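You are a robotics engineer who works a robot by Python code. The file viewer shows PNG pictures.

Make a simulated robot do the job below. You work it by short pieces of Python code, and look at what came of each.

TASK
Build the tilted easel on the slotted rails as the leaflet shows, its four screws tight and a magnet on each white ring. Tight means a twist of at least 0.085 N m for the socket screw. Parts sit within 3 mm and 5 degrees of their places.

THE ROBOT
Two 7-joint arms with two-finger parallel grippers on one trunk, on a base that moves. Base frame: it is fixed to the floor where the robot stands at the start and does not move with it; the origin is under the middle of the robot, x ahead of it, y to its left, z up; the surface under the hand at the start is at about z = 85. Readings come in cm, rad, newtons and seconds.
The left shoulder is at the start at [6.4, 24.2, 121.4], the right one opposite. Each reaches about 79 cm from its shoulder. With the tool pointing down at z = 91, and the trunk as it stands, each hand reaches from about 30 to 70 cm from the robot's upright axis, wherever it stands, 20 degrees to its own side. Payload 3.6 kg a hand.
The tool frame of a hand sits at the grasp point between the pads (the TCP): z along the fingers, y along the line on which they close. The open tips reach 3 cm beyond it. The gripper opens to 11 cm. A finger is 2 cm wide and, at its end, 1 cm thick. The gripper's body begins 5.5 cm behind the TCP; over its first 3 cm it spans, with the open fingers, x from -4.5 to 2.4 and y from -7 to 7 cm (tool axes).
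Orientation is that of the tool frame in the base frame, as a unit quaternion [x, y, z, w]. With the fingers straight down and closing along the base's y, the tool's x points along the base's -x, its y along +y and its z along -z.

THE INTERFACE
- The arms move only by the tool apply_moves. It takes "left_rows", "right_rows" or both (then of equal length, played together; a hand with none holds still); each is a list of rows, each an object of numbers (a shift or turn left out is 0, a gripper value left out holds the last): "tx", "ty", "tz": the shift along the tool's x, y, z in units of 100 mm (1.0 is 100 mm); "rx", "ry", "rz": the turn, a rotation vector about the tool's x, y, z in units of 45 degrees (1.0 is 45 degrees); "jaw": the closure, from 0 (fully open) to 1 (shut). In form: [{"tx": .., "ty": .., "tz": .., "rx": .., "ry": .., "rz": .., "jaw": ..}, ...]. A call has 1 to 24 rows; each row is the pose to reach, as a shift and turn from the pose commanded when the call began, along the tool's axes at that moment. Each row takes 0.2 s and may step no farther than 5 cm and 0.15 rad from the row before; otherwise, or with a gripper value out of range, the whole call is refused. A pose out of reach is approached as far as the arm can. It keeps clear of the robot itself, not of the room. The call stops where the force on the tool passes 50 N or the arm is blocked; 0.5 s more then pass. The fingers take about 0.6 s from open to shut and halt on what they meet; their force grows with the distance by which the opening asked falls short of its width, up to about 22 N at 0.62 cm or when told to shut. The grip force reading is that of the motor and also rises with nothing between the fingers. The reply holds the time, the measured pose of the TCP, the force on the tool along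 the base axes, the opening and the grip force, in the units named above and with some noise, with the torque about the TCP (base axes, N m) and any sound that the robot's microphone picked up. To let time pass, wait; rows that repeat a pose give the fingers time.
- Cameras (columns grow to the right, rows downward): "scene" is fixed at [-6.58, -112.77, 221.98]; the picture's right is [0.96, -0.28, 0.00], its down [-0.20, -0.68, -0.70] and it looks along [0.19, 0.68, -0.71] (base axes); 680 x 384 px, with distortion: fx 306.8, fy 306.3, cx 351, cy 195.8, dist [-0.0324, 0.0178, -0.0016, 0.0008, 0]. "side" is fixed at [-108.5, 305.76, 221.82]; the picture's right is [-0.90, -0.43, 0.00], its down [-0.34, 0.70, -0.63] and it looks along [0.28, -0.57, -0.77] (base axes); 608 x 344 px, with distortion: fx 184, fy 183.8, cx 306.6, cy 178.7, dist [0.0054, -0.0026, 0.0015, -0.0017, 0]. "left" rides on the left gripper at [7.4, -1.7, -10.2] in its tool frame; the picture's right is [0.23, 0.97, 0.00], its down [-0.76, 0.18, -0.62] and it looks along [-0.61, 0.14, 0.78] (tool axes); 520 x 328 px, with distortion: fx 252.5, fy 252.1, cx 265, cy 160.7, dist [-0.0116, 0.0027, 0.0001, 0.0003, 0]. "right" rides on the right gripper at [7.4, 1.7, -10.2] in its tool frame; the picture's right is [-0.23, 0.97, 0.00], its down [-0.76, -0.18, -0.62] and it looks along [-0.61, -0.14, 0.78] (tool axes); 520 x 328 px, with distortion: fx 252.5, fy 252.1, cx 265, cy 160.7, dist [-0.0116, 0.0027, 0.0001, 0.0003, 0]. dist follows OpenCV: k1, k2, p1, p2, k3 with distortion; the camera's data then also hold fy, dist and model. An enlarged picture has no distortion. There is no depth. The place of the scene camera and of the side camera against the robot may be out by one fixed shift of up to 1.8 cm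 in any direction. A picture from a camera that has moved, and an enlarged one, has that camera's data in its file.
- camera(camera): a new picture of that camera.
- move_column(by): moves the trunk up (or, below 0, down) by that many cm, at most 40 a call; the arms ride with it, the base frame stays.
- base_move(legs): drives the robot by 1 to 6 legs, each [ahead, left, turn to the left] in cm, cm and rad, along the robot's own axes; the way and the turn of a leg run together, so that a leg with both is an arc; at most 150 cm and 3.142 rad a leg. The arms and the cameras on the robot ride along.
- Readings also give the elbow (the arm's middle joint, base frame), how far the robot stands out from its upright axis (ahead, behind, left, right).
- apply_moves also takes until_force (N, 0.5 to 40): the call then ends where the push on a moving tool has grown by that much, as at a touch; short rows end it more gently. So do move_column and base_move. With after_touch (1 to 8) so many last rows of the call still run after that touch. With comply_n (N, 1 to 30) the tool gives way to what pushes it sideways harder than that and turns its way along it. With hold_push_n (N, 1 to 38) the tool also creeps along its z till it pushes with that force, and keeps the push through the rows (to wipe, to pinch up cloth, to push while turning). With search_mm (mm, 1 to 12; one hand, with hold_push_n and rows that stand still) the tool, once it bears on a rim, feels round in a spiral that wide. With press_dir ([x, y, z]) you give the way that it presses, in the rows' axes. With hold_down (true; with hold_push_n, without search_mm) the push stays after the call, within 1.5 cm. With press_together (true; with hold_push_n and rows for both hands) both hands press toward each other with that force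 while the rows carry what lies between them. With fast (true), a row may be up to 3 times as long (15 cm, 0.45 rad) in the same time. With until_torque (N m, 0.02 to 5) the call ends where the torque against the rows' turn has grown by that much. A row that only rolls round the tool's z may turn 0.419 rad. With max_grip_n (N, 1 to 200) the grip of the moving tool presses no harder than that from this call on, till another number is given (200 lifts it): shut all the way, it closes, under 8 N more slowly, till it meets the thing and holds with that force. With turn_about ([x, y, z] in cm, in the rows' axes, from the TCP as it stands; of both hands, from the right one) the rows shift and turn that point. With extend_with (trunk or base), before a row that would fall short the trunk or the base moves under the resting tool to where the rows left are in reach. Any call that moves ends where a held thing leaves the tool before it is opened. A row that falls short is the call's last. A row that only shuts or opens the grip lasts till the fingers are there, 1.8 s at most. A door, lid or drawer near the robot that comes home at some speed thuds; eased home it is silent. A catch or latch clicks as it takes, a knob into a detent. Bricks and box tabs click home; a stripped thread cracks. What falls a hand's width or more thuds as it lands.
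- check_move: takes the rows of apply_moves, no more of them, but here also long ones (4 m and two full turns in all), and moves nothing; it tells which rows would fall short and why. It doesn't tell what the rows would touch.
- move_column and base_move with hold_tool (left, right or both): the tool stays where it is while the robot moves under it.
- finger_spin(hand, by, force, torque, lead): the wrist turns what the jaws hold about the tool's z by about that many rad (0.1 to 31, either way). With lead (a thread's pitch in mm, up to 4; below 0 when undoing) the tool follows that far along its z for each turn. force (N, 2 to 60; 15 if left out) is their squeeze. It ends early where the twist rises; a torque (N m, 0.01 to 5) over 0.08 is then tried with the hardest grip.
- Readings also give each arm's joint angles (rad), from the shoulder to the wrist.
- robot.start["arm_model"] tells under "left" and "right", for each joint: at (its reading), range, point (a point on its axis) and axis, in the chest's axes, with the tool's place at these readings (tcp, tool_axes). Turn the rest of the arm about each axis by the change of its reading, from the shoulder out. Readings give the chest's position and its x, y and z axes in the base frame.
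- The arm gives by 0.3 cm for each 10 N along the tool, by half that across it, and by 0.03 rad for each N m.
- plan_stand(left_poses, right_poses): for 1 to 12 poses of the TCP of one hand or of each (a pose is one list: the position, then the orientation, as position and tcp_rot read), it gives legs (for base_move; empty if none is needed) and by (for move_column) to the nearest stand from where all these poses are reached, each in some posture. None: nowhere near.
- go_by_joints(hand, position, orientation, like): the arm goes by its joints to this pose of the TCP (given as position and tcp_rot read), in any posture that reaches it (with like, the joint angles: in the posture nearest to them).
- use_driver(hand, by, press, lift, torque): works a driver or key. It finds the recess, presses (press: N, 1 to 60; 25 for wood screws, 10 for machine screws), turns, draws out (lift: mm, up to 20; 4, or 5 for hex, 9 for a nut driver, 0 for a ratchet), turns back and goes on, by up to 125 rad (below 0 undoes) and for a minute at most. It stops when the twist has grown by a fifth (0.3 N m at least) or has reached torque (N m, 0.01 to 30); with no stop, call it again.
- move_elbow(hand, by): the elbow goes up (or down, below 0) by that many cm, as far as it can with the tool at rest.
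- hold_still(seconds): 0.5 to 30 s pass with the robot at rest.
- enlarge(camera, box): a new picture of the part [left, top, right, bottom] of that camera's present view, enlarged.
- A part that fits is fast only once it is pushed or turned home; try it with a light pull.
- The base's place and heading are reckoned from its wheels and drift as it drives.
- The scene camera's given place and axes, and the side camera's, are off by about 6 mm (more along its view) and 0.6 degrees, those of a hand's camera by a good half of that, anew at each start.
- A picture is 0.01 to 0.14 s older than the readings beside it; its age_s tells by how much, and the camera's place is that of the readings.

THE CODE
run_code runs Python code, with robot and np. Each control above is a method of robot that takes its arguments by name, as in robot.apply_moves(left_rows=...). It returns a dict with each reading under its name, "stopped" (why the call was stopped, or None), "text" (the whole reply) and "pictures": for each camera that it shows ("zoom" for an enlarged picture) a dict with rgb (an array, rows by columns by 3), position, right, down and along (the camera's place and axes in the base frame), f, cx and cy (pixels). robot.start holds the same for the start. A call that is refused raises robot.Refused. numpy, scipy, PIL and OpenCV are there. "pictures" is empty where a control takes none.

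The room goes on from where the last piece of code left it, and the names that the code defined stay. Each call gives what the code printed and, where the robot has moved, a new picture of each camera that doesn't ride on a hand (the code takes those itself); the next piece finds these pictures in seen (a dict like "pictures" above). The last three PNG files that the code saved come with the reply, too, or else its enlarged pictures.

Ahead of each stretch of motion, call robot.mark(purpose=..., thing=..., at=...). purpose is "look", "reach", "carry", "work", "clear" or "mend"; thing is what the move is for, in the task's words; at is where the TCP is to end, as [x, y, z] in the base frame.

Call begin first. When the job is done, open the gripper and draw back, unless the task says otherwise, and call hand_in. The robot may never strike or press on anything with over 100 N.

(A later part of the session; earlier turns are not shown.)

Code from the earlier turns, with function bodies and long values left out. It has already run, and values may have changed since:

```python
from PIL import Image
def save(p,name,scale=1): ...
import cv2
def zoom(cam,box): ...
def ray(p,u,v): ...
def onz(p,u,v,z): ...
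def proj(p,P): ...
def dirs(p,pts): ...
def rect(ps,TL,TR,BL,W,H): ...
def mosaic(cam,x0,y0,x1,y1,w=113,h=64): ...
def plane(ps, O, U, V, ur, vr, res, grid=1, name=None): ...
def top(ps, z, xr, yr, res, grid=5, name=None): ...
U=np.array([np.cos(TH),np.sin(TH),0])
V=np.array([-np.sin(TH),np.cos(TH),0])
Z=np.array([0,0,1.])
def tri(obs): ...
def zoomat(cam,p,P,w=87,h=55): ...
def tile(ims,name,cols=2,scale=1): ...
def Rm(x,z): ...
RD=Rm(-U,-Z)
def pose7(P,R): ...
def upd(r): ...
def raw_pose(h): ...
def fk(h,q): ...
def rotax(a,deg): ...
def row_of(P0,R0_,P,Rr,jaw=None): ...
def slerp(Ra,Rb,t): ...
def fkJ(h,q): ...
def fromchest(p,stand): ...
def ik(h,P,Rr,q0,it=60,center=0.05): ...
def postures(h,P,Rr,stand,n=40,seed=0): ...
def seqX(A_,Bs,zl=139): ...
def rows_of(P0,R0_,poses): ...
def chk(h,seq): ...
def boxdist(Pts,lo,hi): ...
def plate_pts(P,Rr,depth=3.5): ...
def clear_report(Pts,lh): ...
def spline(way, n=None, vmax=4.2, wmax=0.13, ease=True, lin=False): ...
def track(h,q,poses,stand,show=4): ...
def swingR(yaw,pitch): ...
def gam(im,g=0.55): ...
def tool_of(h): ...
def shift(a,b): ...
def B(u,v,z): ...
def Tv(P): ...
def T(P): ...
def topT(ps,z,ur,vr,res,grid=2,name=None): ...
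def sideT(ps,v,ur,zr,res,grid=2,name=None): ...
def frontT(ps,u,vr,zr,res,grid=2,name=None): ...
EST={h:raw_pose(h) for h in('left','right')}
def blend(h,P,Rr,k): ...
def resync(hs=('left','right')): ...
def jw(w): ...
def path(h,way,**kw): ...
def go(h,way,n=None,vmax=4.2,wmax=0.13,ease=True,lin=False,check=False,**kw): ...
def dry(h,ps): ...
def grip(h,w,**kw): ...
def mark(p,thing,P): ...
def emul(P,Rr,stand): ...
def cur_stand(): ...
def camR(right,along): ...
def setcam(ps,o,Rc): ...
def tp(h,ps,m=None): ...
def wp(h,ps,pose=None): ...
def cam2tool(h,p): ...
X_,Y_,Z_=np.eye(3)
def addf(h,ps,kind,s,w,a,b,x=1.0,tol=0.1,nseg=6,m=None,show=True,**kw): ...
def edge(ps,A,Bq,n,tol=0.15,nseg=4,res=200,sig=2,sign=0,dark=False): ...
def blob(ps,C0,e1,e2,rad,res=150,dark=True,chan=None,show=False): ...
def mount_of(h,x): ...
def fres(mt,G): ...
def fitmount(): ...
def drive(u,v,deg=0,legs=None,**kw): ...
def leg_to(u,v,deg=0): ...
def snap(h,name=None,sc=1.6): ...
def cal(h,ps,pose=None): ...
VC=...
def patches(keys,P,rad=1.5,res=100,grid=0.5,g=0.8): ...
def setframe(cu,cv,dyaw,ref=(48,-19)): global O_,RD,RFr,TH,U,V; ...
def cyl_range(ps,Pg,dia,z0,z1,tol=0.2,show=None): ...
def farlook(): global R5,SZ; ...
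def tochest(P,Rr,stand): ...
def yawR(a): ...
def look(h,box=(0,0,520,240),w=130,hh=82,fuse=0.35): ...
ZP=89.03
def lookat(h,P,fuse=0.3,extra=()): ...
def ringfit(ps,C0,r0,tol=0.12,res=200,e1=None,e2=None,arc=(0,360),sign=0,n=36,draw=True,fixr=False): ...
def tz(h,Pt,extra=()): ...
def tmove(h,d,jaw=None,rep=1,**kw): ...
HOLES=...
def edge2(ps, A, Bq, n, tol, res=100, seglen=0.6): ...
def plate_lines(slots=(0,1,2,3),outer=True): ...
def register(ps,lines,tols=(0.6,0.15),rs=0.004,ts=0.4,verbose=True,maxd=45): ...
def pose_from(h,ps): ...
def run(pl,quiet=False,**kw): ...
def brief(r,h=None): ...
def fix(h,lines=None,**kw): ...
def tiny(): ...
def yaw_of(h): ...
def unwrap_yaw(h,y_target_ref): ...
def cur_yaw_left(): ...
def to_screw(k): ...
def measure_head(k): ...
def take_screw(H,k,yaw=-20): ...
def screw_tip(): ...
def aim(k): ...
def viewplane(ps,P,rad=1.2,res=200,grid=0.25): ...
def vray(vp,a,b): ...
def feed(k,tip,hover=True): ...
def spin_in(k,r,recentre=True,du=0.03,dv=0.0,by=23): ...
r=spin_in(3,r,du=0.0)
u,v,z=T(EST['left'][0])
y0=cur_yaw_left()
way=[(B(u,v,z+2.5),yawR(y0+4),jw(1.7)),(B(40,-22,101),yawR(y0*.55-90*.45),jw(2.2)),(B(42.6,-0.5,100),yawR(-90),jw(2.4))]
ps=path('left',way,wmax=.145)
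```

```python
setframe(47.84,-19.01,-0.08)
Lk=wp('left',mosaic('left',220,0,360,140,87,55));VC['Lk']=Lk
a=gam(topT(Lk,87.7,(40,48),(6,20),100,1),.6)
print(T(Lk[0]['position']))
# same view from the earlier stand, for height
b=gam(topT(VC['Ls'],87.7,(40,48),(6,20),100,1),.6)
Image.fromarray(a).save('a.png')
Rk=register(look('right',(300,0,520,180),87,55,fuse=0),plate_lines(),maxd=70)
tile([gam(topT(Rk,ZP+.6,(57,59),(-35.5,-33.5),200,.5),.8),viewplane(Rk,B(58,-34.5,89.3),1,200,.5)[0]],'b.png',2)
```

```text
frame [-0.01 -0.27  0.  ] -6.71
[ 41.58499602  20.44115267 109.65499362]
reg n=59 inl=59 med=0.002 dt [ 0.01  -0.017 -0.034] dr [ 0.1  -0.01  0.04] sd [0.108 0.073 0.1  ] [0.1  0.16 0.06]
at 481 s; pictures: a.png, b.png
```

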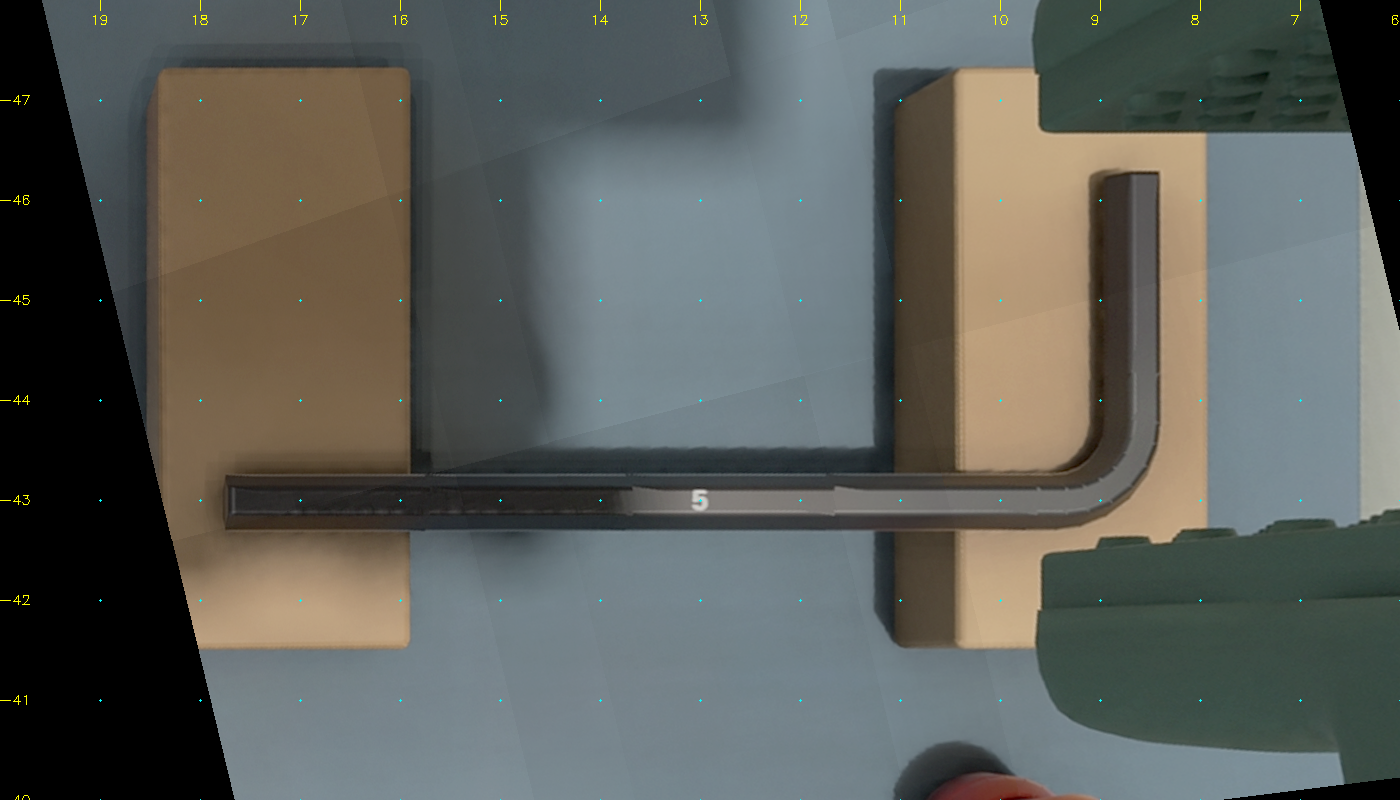

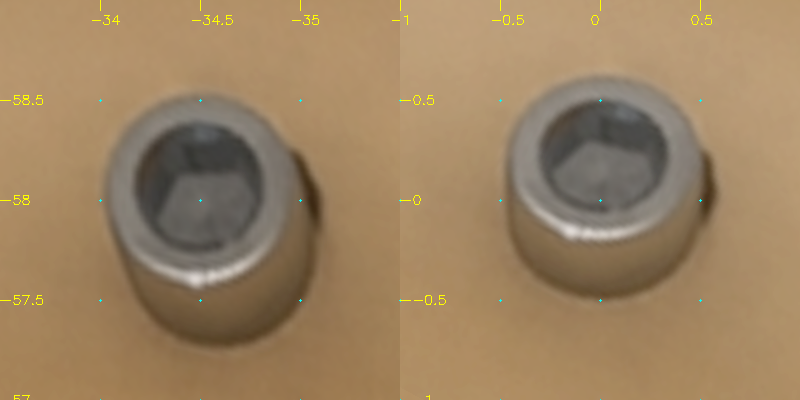

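```python
KEYP=B(43.0,14.2,89.55);KEYR=yawR(-90)
aK=(V-Z)/np.sqrt(2);nK=(-V-Z)/np.sqrt(2)
HL=(B(44,-7,104),Rm(aK,nK))
# key in left tool: axis along x at z=2.2, bend at x=-5.63
def right_for(PL,RL,s=0.3,zk=2.2,xb=-5.63,back=0):
    return PL+RL@np.array([xb+s-back,0,zk]),Rm(-RL[:,1]*np.sign(RL[:,1]@U),RL[:,0])
HR=right_for(*HL);HRp=right_for(*HL,back=5.5)
print(T(HR[0]),Tv(HR[1].T))
def dry2(pl):
    return robot.check_move(**{h+'_rows':rows_of(*EST[h],pl[h]) for h in pl})['text']
cur=EST['right']
print(dry2({'left':[(KEYP,KEYR),(KEYP+5*Z,KEYR),HL,HL,HL,(HL[0]-5*nK,HL[1])],'right':[cur,cur,(HRp[0]-5*aK,HRp[1]),HRp,HR,HR]}))
print(dry2({'right':[(B(38,-34.5,101),RD),(B(38,-34.5,98.2),RD),(B(58,-34.5,98.2),RD),(B(58,-3.5,98.2),yawR(30)),(B(38,-3.5,98.2),yawR(30))],'left':[(B(42,22,106),KEYR)]*5}))
```

```text
[ 44.         -12.32451406 106.21324423] [[-1.         -0.         -0.        ]
 [-0.          0.70710678  0.70710678]
 [ 0.          0.70710678 -0.70710678]]
every row is in reach
every row is in reach
at 481 s; pictures: scene, side
```

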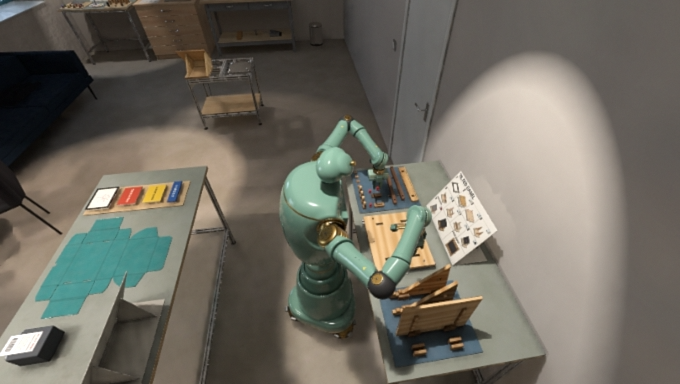

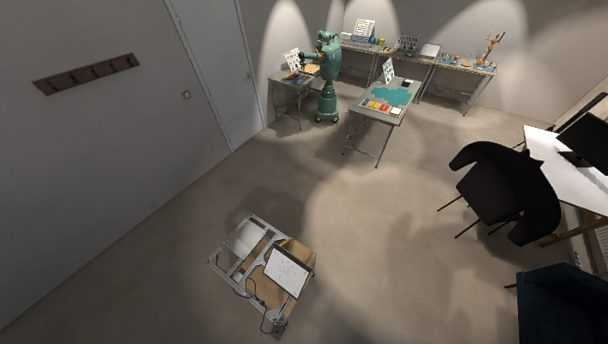

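```python
r=go('left',[(KEYP+3*Z,KEYR,jw(2.0)),(KEYP,KEYR,jw(2.0))],vmax=2.8)
pk=mosaic('left',220,0,360,220,87,55);pt=tp('left',pk)
a=gam(plane(pt,Z_*1.95,X_,Y_,(5,-8),(4.5,-2),100,1),.6);Image.fromarray(a).save('a.png')
```

```text
t=482.2 stopped=None
  left T[43.02 14.26 89.47] z[ 0.001 -0.001 -1.   ] x[-0.002  1.    -0.001] F[-0.6 -0.6  0.3] M[-0.03 -0.01 -0.01] w=2.05 g=0.1 q=[ 1.87  1.04 -2.22  2.19  1.7  -1.31 -0.02]
at 482 s; pictures: scene, side, a.png
```

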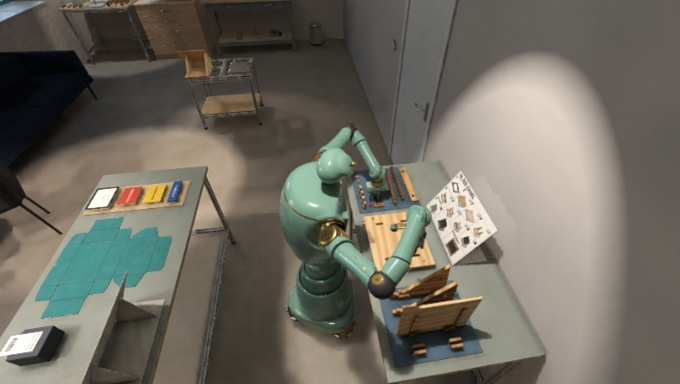

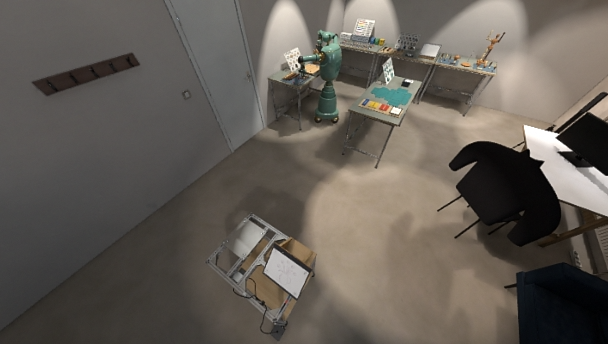

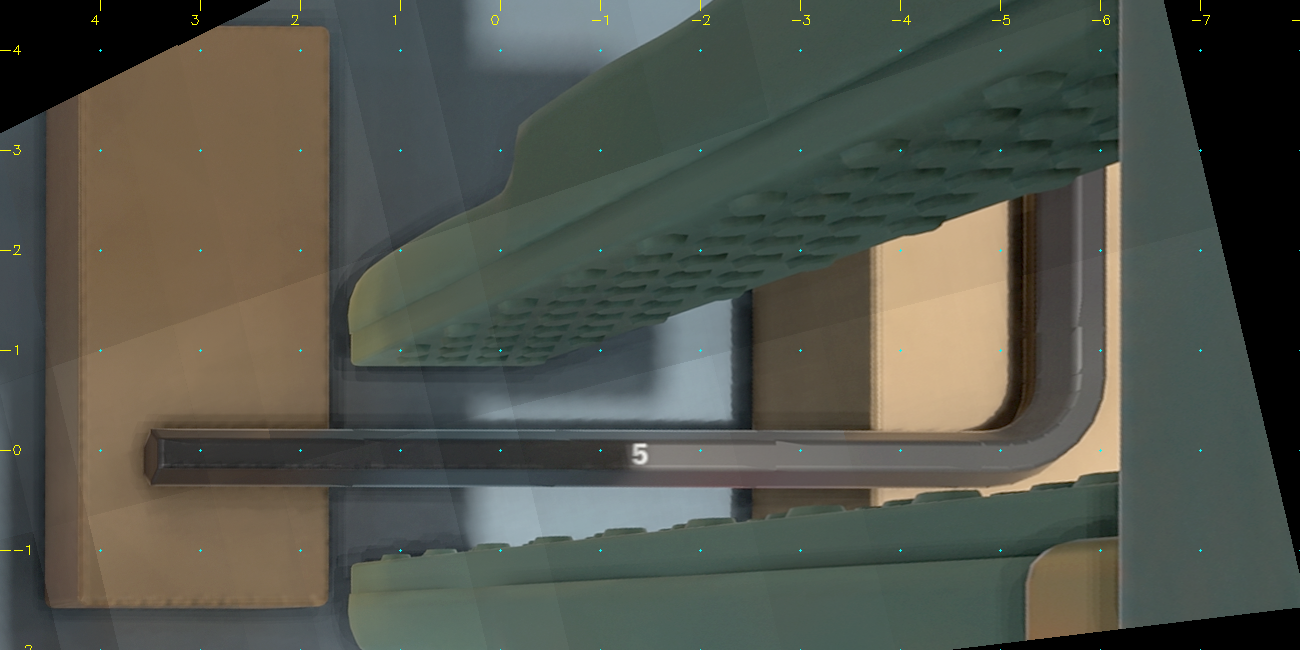

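```python
P,Rr=EST['left'];P2=P+Rr@np.array([0,-0.06,0]);KEYP=P2.copy();KEYR=Rr.copy();KEYT=T(P2)
r=run({'left':[(P2,Rr,jw(1.2)),(P2,Rr,1.0)]})
def both(wl,wr,**kw):
    a=path('left',wl,**kw);b=path('right',wr,**kw);n=max(len(a),len(b))
    return {'left':path('left',wl,n=n,**kw),'right':path('right',wr,n=n,**kw)}
if 0.3<r['left_grip_width']<0.7:
    HRp=right_for(*HL,zk=2.06,xb=-5.74,back=5.0)
    pl=both([(P2+3.5*Z,Rr),(B(43.5,7,100),slerp(Rr,HL[1],.4)),HL],[(B(44,-30,114),slerp(RD,HRp[1],.6),jw(3)),(HRp[0],HRp[1],jw(2.4))],vmax=3.2,wmax=0.11)
    c=dry2(pl);print(c)
    if 'every' in c:
        mark('carry','hex key',HL[0]);r=run(pl)
        pk=mosaic('left',220,0,360,220,87,55);pt=tp('left',pk)
        a=gam(plane(pt,Z_*1.81,X_,Y_,(5,-8),(4.5,-2),100,1),.6);Image.fromarray(a).save('a.png')
        snap('right','b.png',2)
```

```text
t=483.2 stopped=None
  left T[42.93 14.25 89.33] z[ 0.001 -0.001 -1.   ] x[-0.001  1.    -0.001] F[-0.   0.1  0.5] M[-0.03  0.02  0.  ] w=0.46 g=21.8 q=[ 1.86  1.06 -2.2   2.2   1.7  -1.33 -0.02]
every row is in reach
t=486.6 stopped=None
  left T[ 44.    -6.88 104.06] z[-0.004 -0.703 -0.712] x[ 0.     0.712 -0.703] F[-0.4  0.1 -0.5] M[0.04 0.01 0.02] w=0.46 g=21.9 q=[ 1.8   0.89 -1.8   2.23  2.   -0.77 -0.19]
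  right T[ 43.99 -15.52 110.15] z[-0.002  0.708 -0.706] x[-1.     0.001  0.003] F[ 0.6 -0.4 -0.1] M[0.01 0.01 0.  ] w=2.54 g=0.1 q=[ 1.73  0.78 -1.5   2.21  2.04 -0.99  1.66]
at 487 s; pictures: scene, side, a.png, b.png
```

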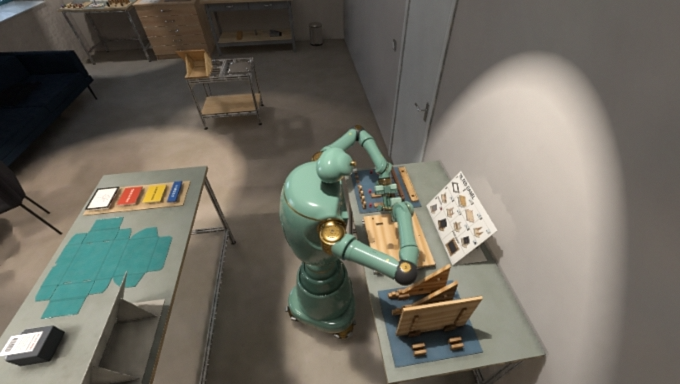

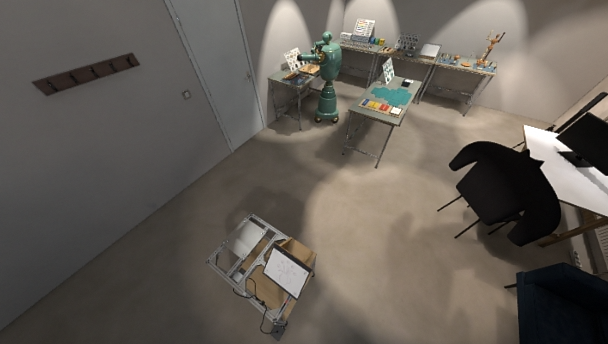

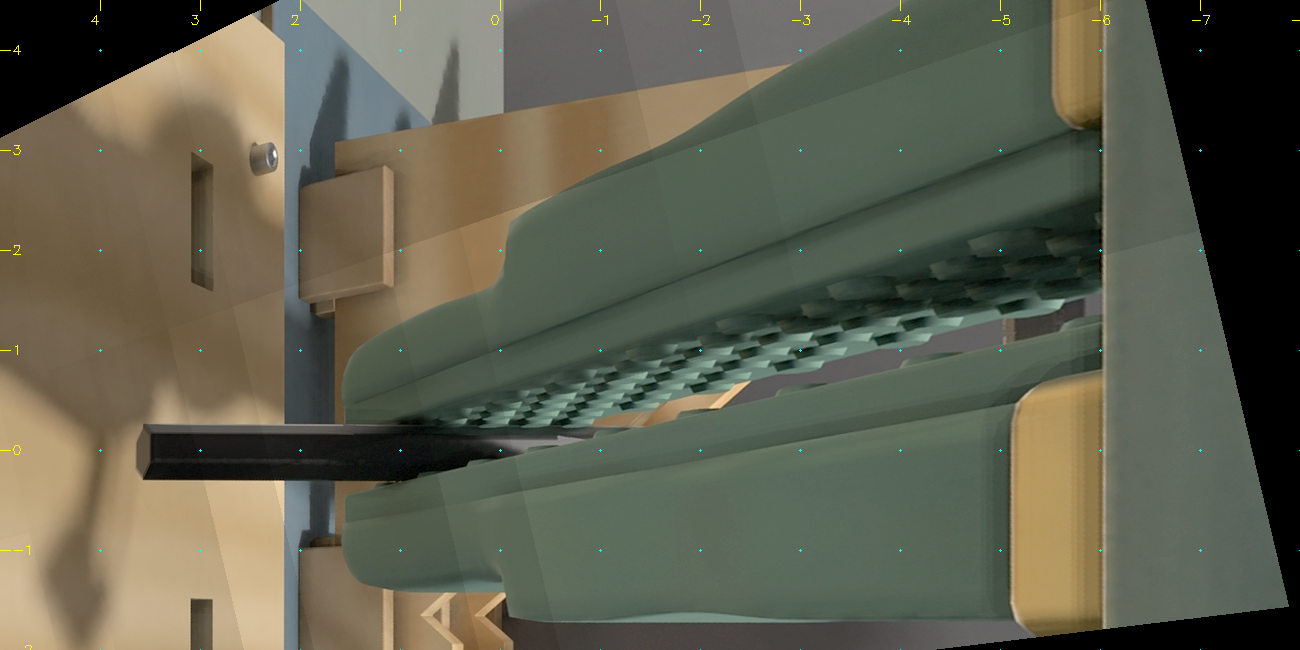

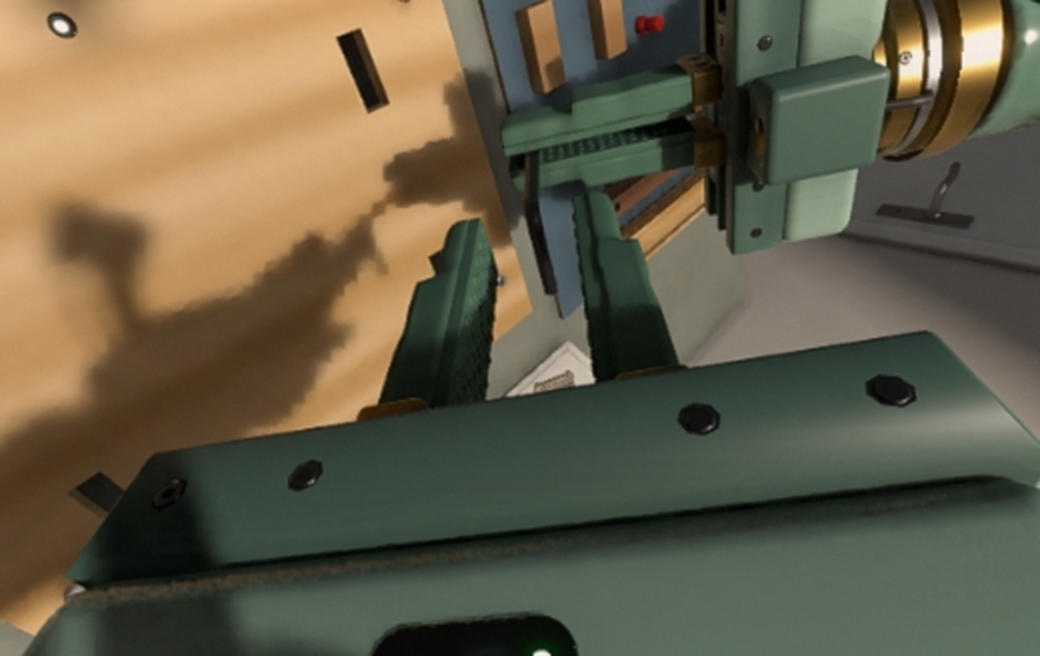

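```python
def overlay(p,segs,sc=2,col=(0,255,0),g=0.7):
    im=cv2.resize(gam(p['rgb'],g),None,fx=sc,fy=sc,interpolation=cv2.INTER_CUBIC)
    for s in segs:
        q=(proj(p,np.array(s))+0.5)*sc-0.5
        cv2.polylines(im,[np.round(q*16).astype(np.int32)],False,col,1,cv2.LINE_AA,4)
    return im
PL,RL=EST['left'];PR,RR=EST['right']
kp=[PL+RL@np.array(a) for a in([3.47,0,2.08],[-5.72,0,2.08],[-5.72,3.3,2.08])]
print('key in right tool',[(RR.T@(a-PR)).round(2) for a in kp])
pz=wp('right',[zoom('right',[210,55,350,160])])[0]
Image.fromarray(overlay(pz,[kp],3)).save('a.png')
```

```text
key in right tool [array([-0.02, -0.21, 13.9 ]), array([-0.01, -0.25,  4.71]), array([-3.31, -0.25,  4.71])]
at 487 s; pictures: a.png
```

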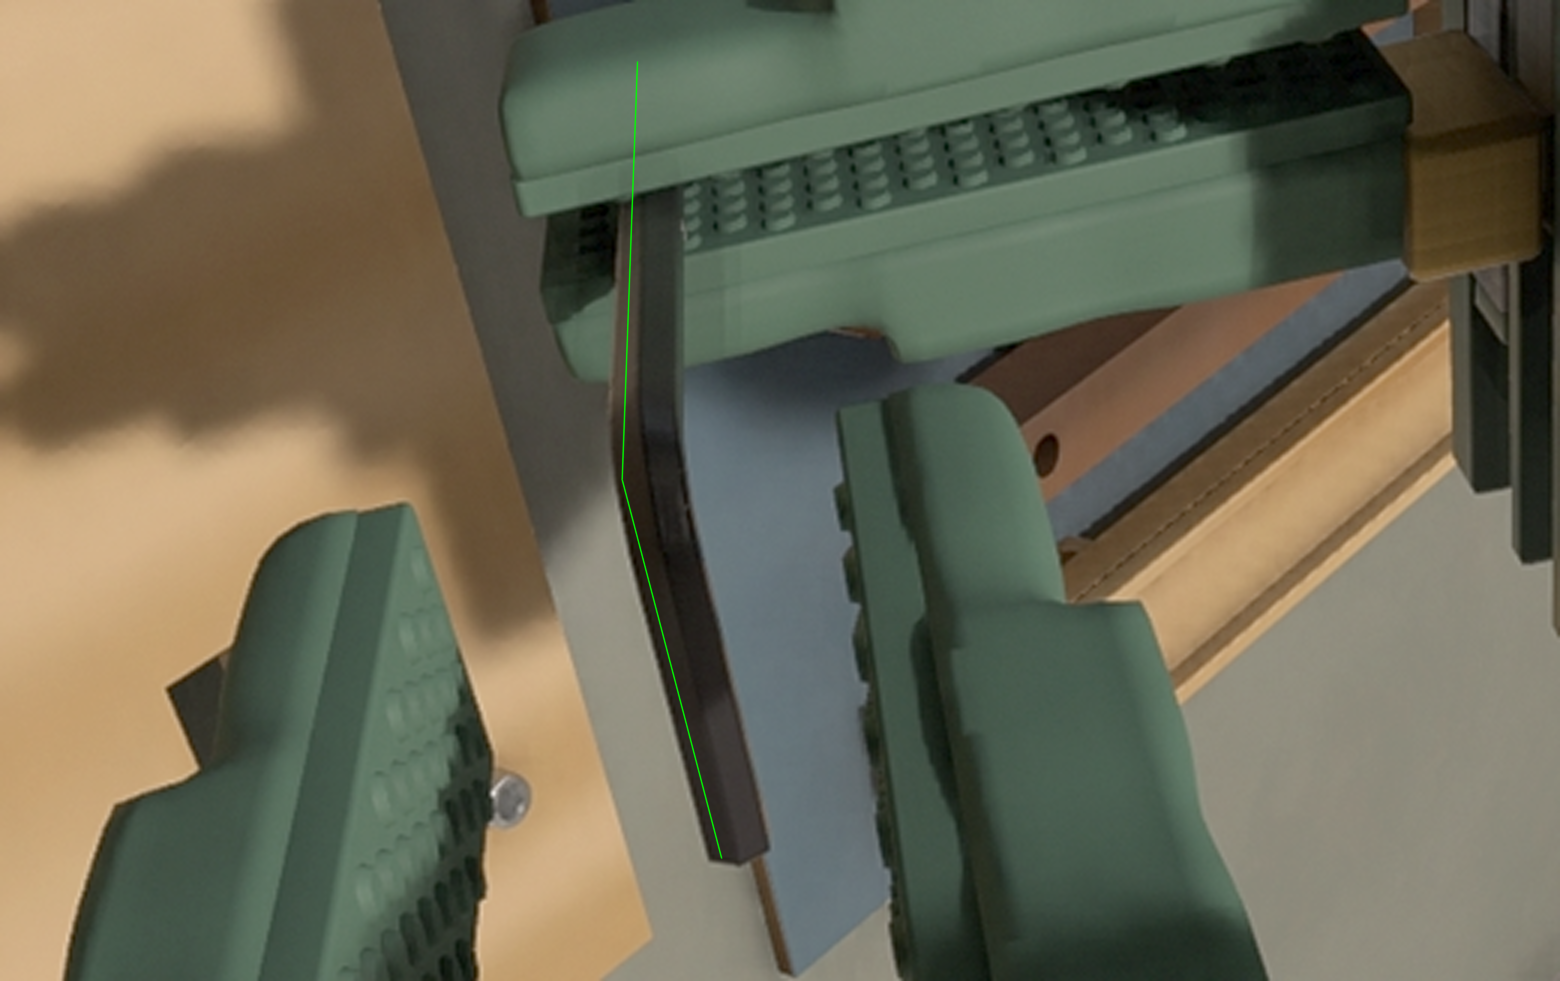

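```python
mark('reach','hex key',PR+RR@np.array([0,-0.07,5.0]))
r=go('right',[(PR+RR@np.array([0,-0.07,5.0]),RR,jw(2.0))],vmax=1.5)
PL,RL=EST['left'];PR,RR=EST['right']
kp=[PL+RL@np.array(a) for a in([3.47,0,2.08],[-5.72,0,2.08],[-5.72,3.3,2.08])]
print('key in right tool',[(RR.T@(a-PR)).round(2) for a in kp])
pk=mosaic('right',220,20,360,210,87,55);pt=tp('right',pk)
a=gam(plane(pt,X_*0,Y_,Z_,(-3,3),(8,-3),80,1),.55);b=gam(plane(pt,Z_*-0.3,Y_,X_,(-3,3),(5,-5),80,1),.55)
pl2=tp('left',mosaic('left',220,0,360,220,87,55));c=gam(plane(pl2,Z_*1.81,Y_,X_,(-3,3),(4.5,-6.5),80,1),.6)
tile([a,b,c],'a.png',3)
```

```text
t=488.2 stopped=None
  right T[ 44.23 -12.33 106.55] z[-0.003  0.708 -0.706] x[-1.    -0.001  0.003] F[-1.   0.8 -0.3] M[ 0.01 -0.04  0.  ] w=1.98 g=0.1 q=[ 1.66  0.66 -1.56  2.16  1.86 -0.93  1.71]
key in right tool [array([ 0.07, -0.09,  8.97]), array([ 0.09, -0.12, -0.22]), array([-3.21, -0.13, -0.22])]
at 488 s; pictures: scene, side, a.png
```

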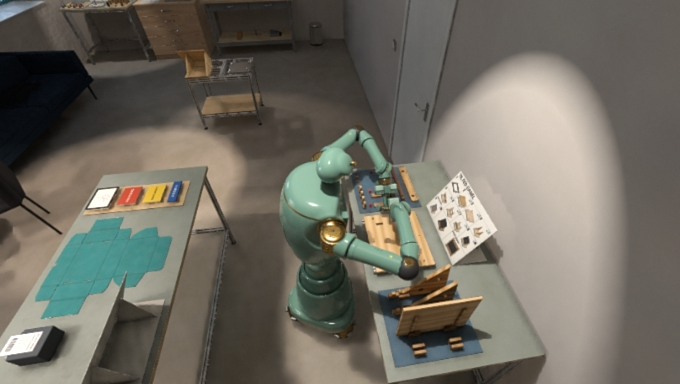

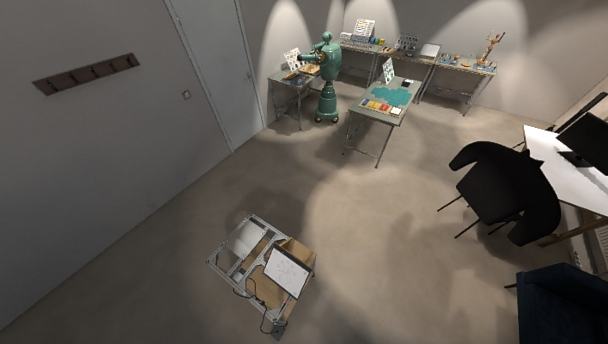

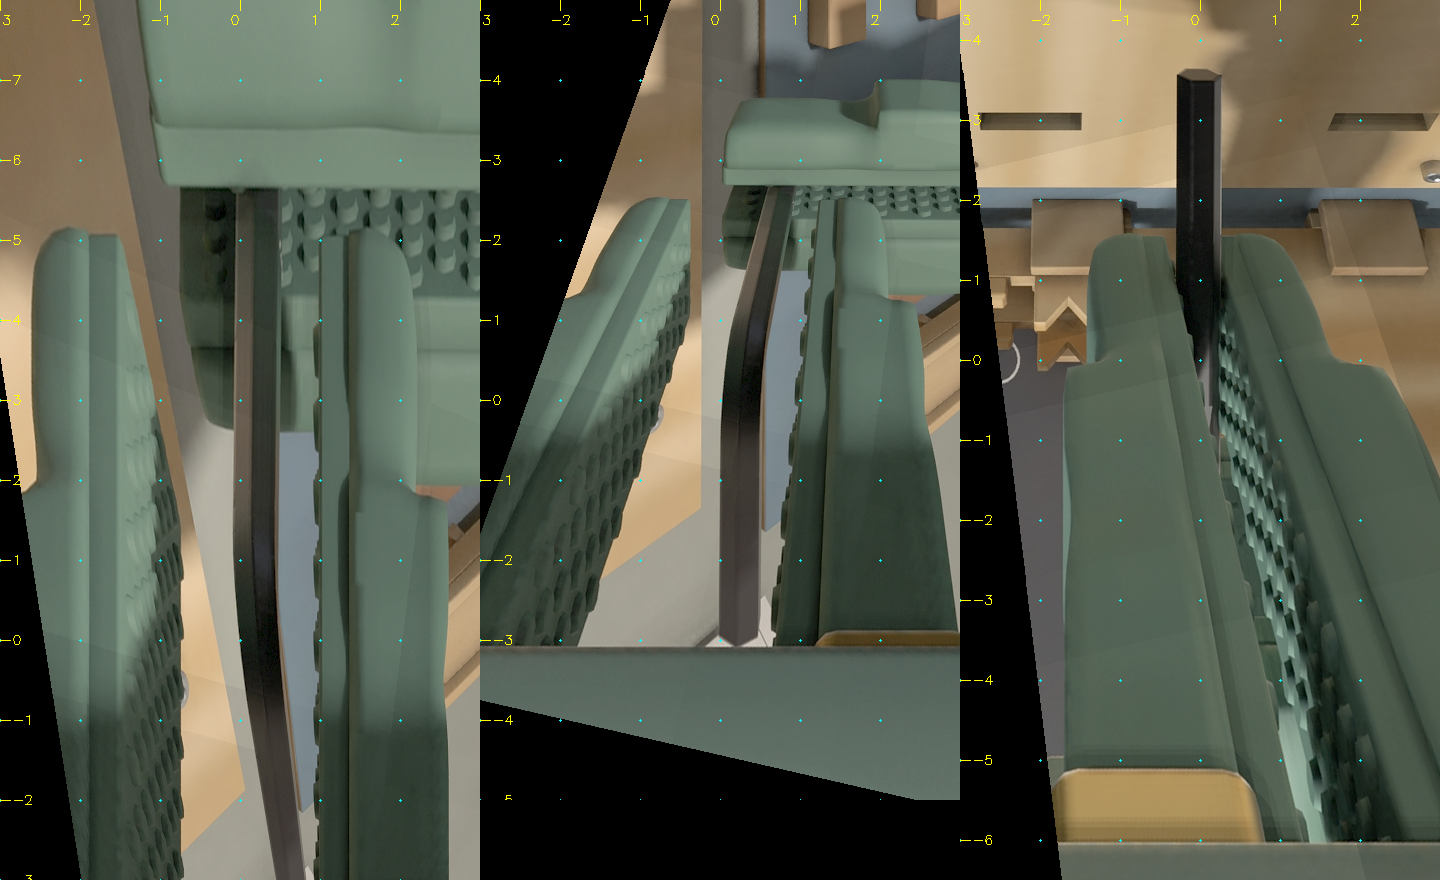

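```python
PR,RR=EST['right'];P2=PR+RR@np.array([0.09,0.23,0.2])
r=run({'right':[(P2,RR,jw(1.5)),(P2,RR,jw(1.1)),(P2,RR,1.0)]})
brief(r,'left')
HOL,HOR=EST['left'],EST['right']
if 0.3<r['right_grip_width']<0.62:
    PL,RL=EST['left'];mark('clear','hex key',PL-6*RL[:,2])
    r=run({'left':[(PL,RL,jw(2.0)),(PL,RL,jw(2.0))]+[(PL-s*RL[:,2],RL,jw(2.0)) for s in(1,3,5.5,7.5,8.3)]});brief(r,'right')
    pk=mosaic('right',220,20,360,210,87,55);pt=tp('right',pk)
    a=gam(plane(pt,X_*0,Y_,Z_,(-2,2),(11,3),100,1),.55)
    pl2=wp('left',mosaic('left',200,0,380,220,87,55));PR,RR=EST['right']
    c=gam(plane(pl2,PR,RR[:,0],RR[:,2],(-4,3),(11,3),100,1),.6)
    tile([a,c],'a.png',2)
```

```text
t=489.3 stopped=None
  right T[ 44.05 -11.9  106.48] z[-0.003  0.707 -0.707] x[-1.    -0.001  0.003] F[ 0.7 -0.5  0.9] M[ 0.   -0.02 -0.02] w=0.46 g=22.0 q=[ 1.66  0.65 -1.56  2.16  1.85 -0.93  1.73]
  right_mean force: [0.1, 0.18, 0.68]
t=489.3 stopped=None
  left T[ 43.98  -6.88 104.03] z[-0.005 -0.703 -0.711] x[ 0.002  0.711 -0.703] F[-0.1  0.3 -0.1] M[ 0.06  0.03 -0.03] w=0.46 g=22.0 q=[ 1.8   0.89 -1.8   2.23  2.   -0.78 -0.19]
  left_mean force: [-0.13, 0.13, -0.67]
t=491.6 stopped=None
  left T[ 43.57  -1.14 110.06] z[-0.008 -0.708 -0.706] x[ 0.001  0.706 -0.709] F[ 0.3 -0.2 -0.1] M[ 0.02 -0.01  0.01] w=1.98 g=0.1 q=[ 1.89  1.1  -1.69  2.25  2.34 -1.   -0.32]
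t=491.6 stopped=None
  right T[ 44.02 -11.89 106.45] z[-0.003  0.707 -0.707] x[-1.    -0.001  0.003] F[-0.1 -0.6 -0.3] M[-0.01 -0.01  0.02] w=0.46 g=22.2 q=[ 1.66  0.65 -1.56  2.16  1.85 -0.93  1.73]
at 492 s; pictures: scene, side, a.png
```

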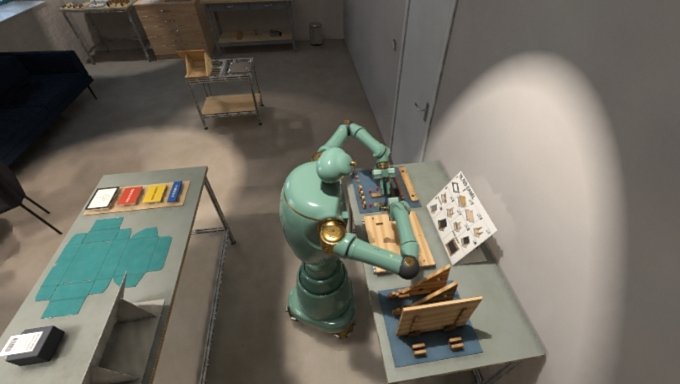

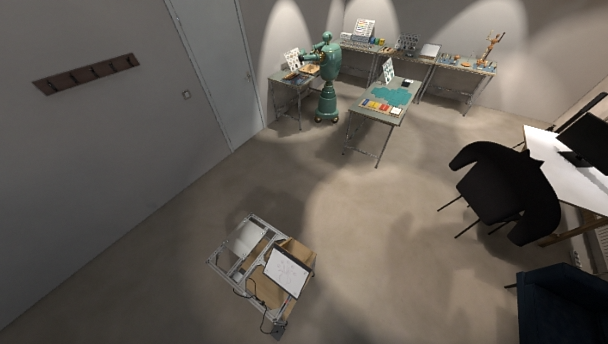

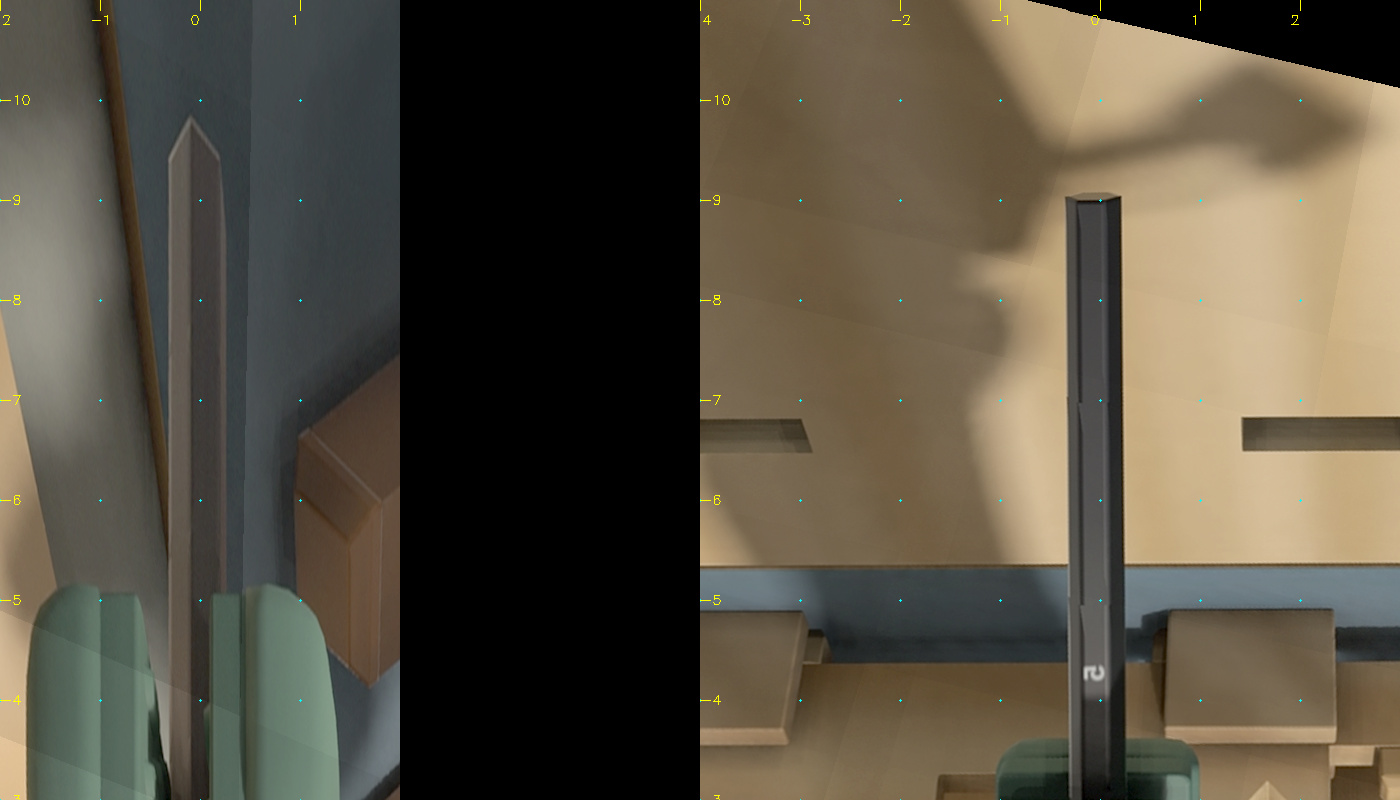

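```python
KT=np.array([-0.03,-0.03,9.11]);ZS=ZP+0.6
def keypose(k,h,yaw,c=None):
    Rr=yawR(yaw);c=B(*HOLES[k],ZS) if c is None else c
    return (c+Z*h-Rr@KT,Rr)
LP=(B(42,17,110),rotax(U,-20)@yawR(-90))
PR,RR=EST['right'];kp=keypose(0,1.6,90)
pl=both([LP],[(B(41.5,-10,105),slerp(RR,kp[1],.55)),kp],vmax=3.2,wmax=.13)
c=dry2(pl);print(c)
def socket(k,name='a.png'):
    ps=fix('right');hu,hv=HOLES[k];z=lookat('right',B(hu,hv,ZS),fuse=0)
    im=gam(topT(z,ZS,(hu-0.8,hu+0.8),(hv-0.8,hv+0.8),450,0.2),.7);Image.fromarray(im).save(name);print('cam',T(z[0]['position']).round(2),'yaw',round(yaw_of('right'),2));return z
if 'every' in c:
    mark('carry','hex key',kp[0]);r=run(pl);sz=socket(0)
```

```text
every row is in reach
t=495.7 stopped=None
  left T[ 42.11  16.9  109.96] z[ 0.004 -0.346 -0.938] x[-0.001  0.938 -0.346] F[ 0.9 -0.2 -0.5] M[-0.01 -0.    0.04] w=1.98 g=0.0 q=[ 2.04  1.42 -1.68  2.2   2.54 -1.77 -0.23]
  right T[ 38.15  -3.51 100.17] z[ 0.006  0.    -1.   ] x[-0.007 -1.    -0.   ] F[ 0.2 -0.3  0. ] M[ 0.02  0.01 -0.01] w=0.46 g=22.1 q=[ 1.81 -0.09 -1.71  1.79  2.15 -1.68  0.81]
reg n=69 inl=69 med=0.003 dt [ 0.028 -0.127 -0.154] dr [ 0.06 -0.01  0.09] sd [0.032 0.059 0.035] [0.15 0.07 0.03]
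tool [ 38.12   -3.63  100.065] z [ 0.0044  0.0012 -1.    ] x [-0.004  -1.     -0.0012]
cam [ 36.36 -10.79 110.26] yaw 89.77
at 496 s; pictures: scene, side, a.png
```

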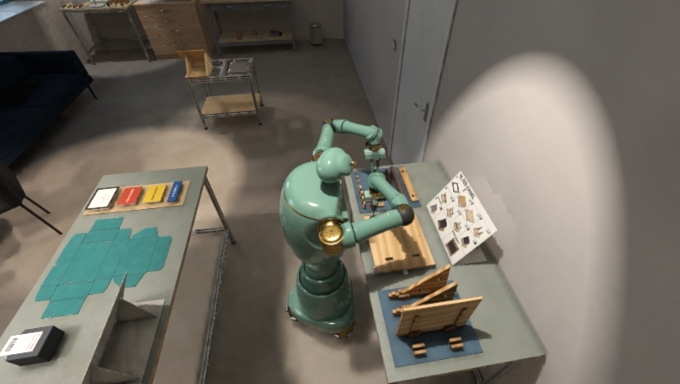

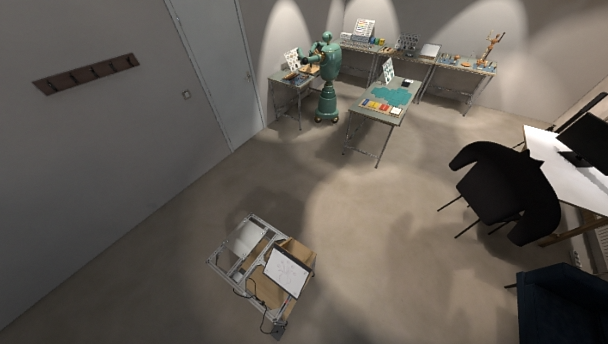

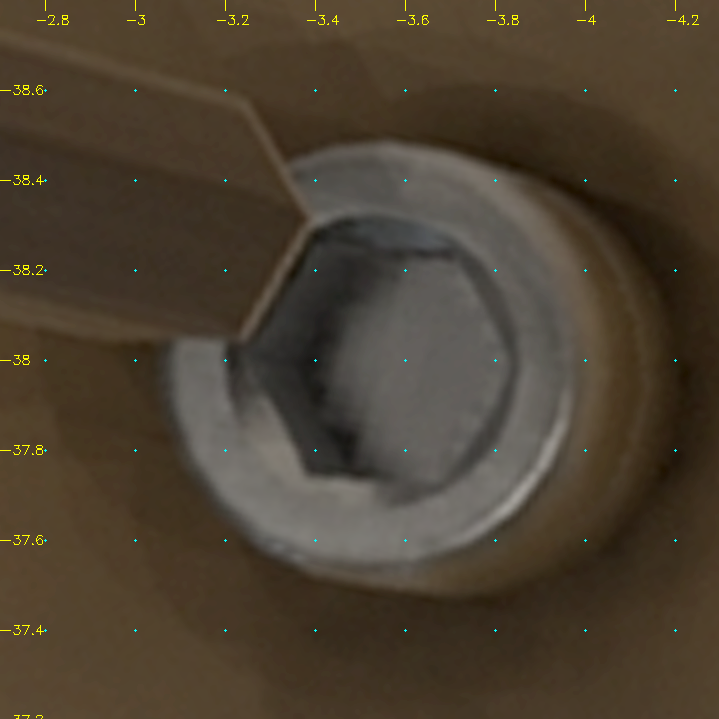

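```python
def insert_key(k,yaw,c=None):
    hu,hv=HOLES[k];c=B(hu,hv,ZS) if c is None else c
    go('right',[keypose(k,0.3,yaw,c)],vmax=0.8,wmax=.08,quiet=True);fix('right')
    P,Rr=EST['right'];print('tip err',Tv(P+Rr@KT-c).round(3))
    r=go('right',[keypose(k,0.15,yaw,c),keypose(k,-0.6,yaw,c)],vmax=0.15,lin=True,ease=False,until_force=4)
    ps=fix('right');P,Rr=EST['right'];print('tip',Tv(P+Rr@KT-c).round(3))
    z=lookat('right',B(hu,hv,ZS),fuse=0);Image.fromarray(viewplane(z,B(hu,hv,ZS),1,250,.5)[0]).save('a.png');return r
mark('work','screw',keypose(0,-0.3,85)[0])
r=insert_key(0,85,B(38.0,-3.51,ZS))
```

```text
reg n=68 inl=68 med=0.002 dt [ 0.099 -0.024 -0.005] dr [0.06 0.07 0.21] sd [0.029 0.057 0.034] [0.15 0.07 0.03]
tool [38.038 -3.535 99.03 ] z [-0.0013  0.001  -1.    ] x [-0.0833 -0.9965 -0.0009]
tip err [0.058 0.012 0.29 ]
t=498.3 stopped=stopped in row 6 (right hand): the force on the tool changed by as much as was asked; the commanded pose now lies on the row's line, as far along as the tool got
  right T[37.85 -3.42 98.72] z[ 0.008  0.    -1.   ] x[-0.088 -0.996 -0.001] F[ 1.  -0.5  0.9] M[-0.02 -0.02  0.01] w=0.46 g=21.9 q=[ 1.8  -0.1  -1.74  1.79  2.11 -1.64  0.89]
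  stopped in row 6 (right hand): the force on the tool changed by as much as was asked; the commanded pose now lies on the row's line, as far along as the tool got
reg n=68 inl=68 med=0.002 dt [ 0.027 -0.16  -0.069] dr [0.07 0.06 0.24] sd [0.028 0.056 0.034] [0.15 0.07 0.03]
tool [37.84  -3.562 98.657] z [ 0.0074  0.0014 -1.    ] x [-0.084  -0.9965 -0.002 ]
tip [-0.06  -0.012 -0.083]
at 498 s; pictures: scene, side, a.png
```

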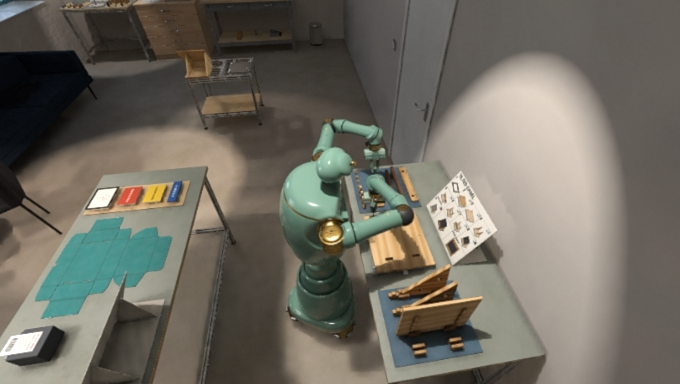

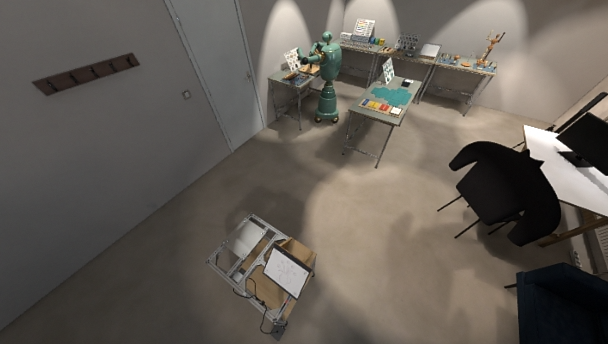

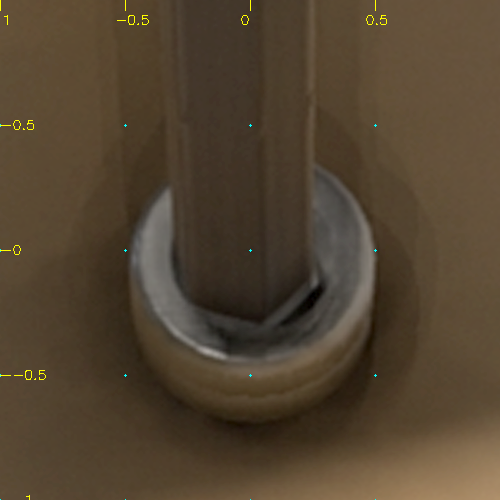

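```python
P,Rr=EST['right'];P2=P+0.1*U
pl=[(P2,rotax(Z,a)@Rr) for a in(0,1.5,3,1.5,0,-1.5,-3,-4.5,-3,-3)]
r=run({'right':pl},hold_push_n=6)
def keystate(k,c=None):
    hu,hv=HOLES[k];c=B(hu,hv,ZS) if c is None else c
    ps=fix('right');P,Rr=EST['right'];print('tip',Tv(P+Rr@KT-c).round(3),'yaw',round(yaw_of('right'),2))
    z=lookat('right',B(hu,hv,ZS),fuse=0);Image.fromarray(viewplane(z,B(hu,hv,ZS),1,250,.5)[0]).save('a.png')
keystate(0)
```

```text
t=500.4 stopped=None
  right T[37.98 -3.47 98.37] z[ 0.004  0.001 -1.   ] x[-0.143 -0.99  -0.002] F[0.2 0.3 7.2] M[ 0.   -0.01  0.01] w=0.46 g=22.0 q=[ 1.8  -0.1  -1.76  1.78  2.11 -1.62  0.93]
reg n=69 inl=69 med=0.003 dt [-0.039 -0.116  0.   ] dr [-0.    0.08 -0.  ] sd [0.028 0.049 0.033] [0.13 0.07 0.03]
tool [37.927 -3.586 98.366] z [ 0.0029  0.0013 -1.    ] x [-0.1434 -0.9897 -0.0017]
tip [-0.013 -0.049 -0.374] yaw 81.75
at 500 s; pictures: scene, side, a.png
```

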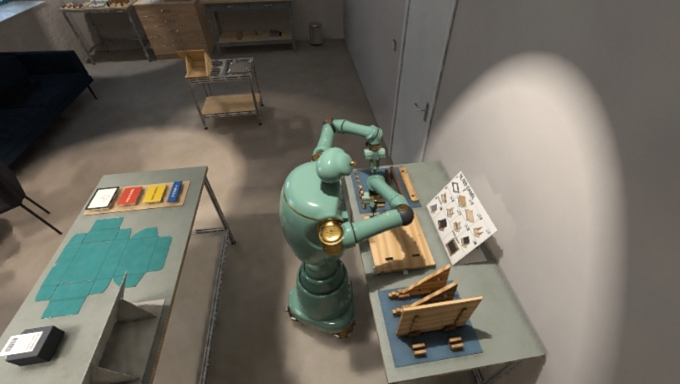

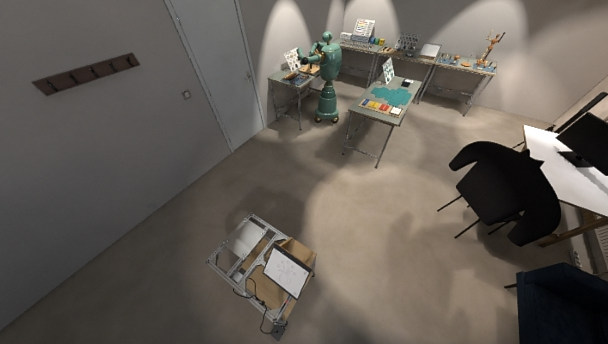

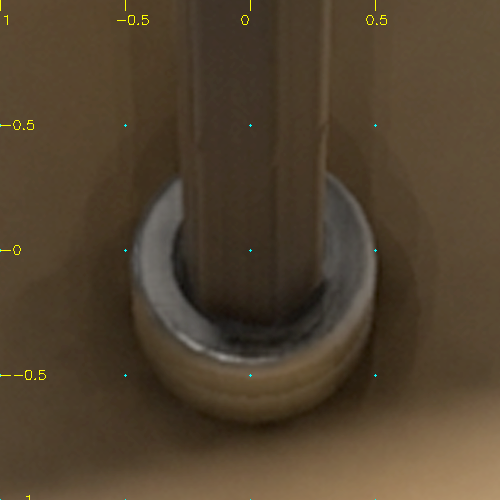

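```python
def turn_key(step,n,tq):
    P,Rr=EST['right'];tipP=P+Rr@KT;y0=yaw_of('right')
    pl=[]
    for i in range(1,n+1):
        Q=rotax(Z,-step*i)@Rr;pl.append((tipP-Q@KT,Q))
    r=run({'right':pl},until_torque=tq);print('turned %.1f deg'%(((y0-yaw_of('right'))+90)%360-90));return r
r=turn_key(1.0,24,0.14)
```

```text
t=505.5 stopped=None
  right T[37.92 -3.38 98.56] z[ 0.006 -0.006 -1.   ] x[-0.528 -0.849  0.002] F[ 1.4 -1.3  6.7] M[-0.05 -0.08  0.1 ] w=0.46 g=21.8 q=[ 1.87 -0.12 -1.81  1.78  2.14 -1.53  1.3 ]
turned 24.0 deg
at 506 s; pictures: scene, side
```

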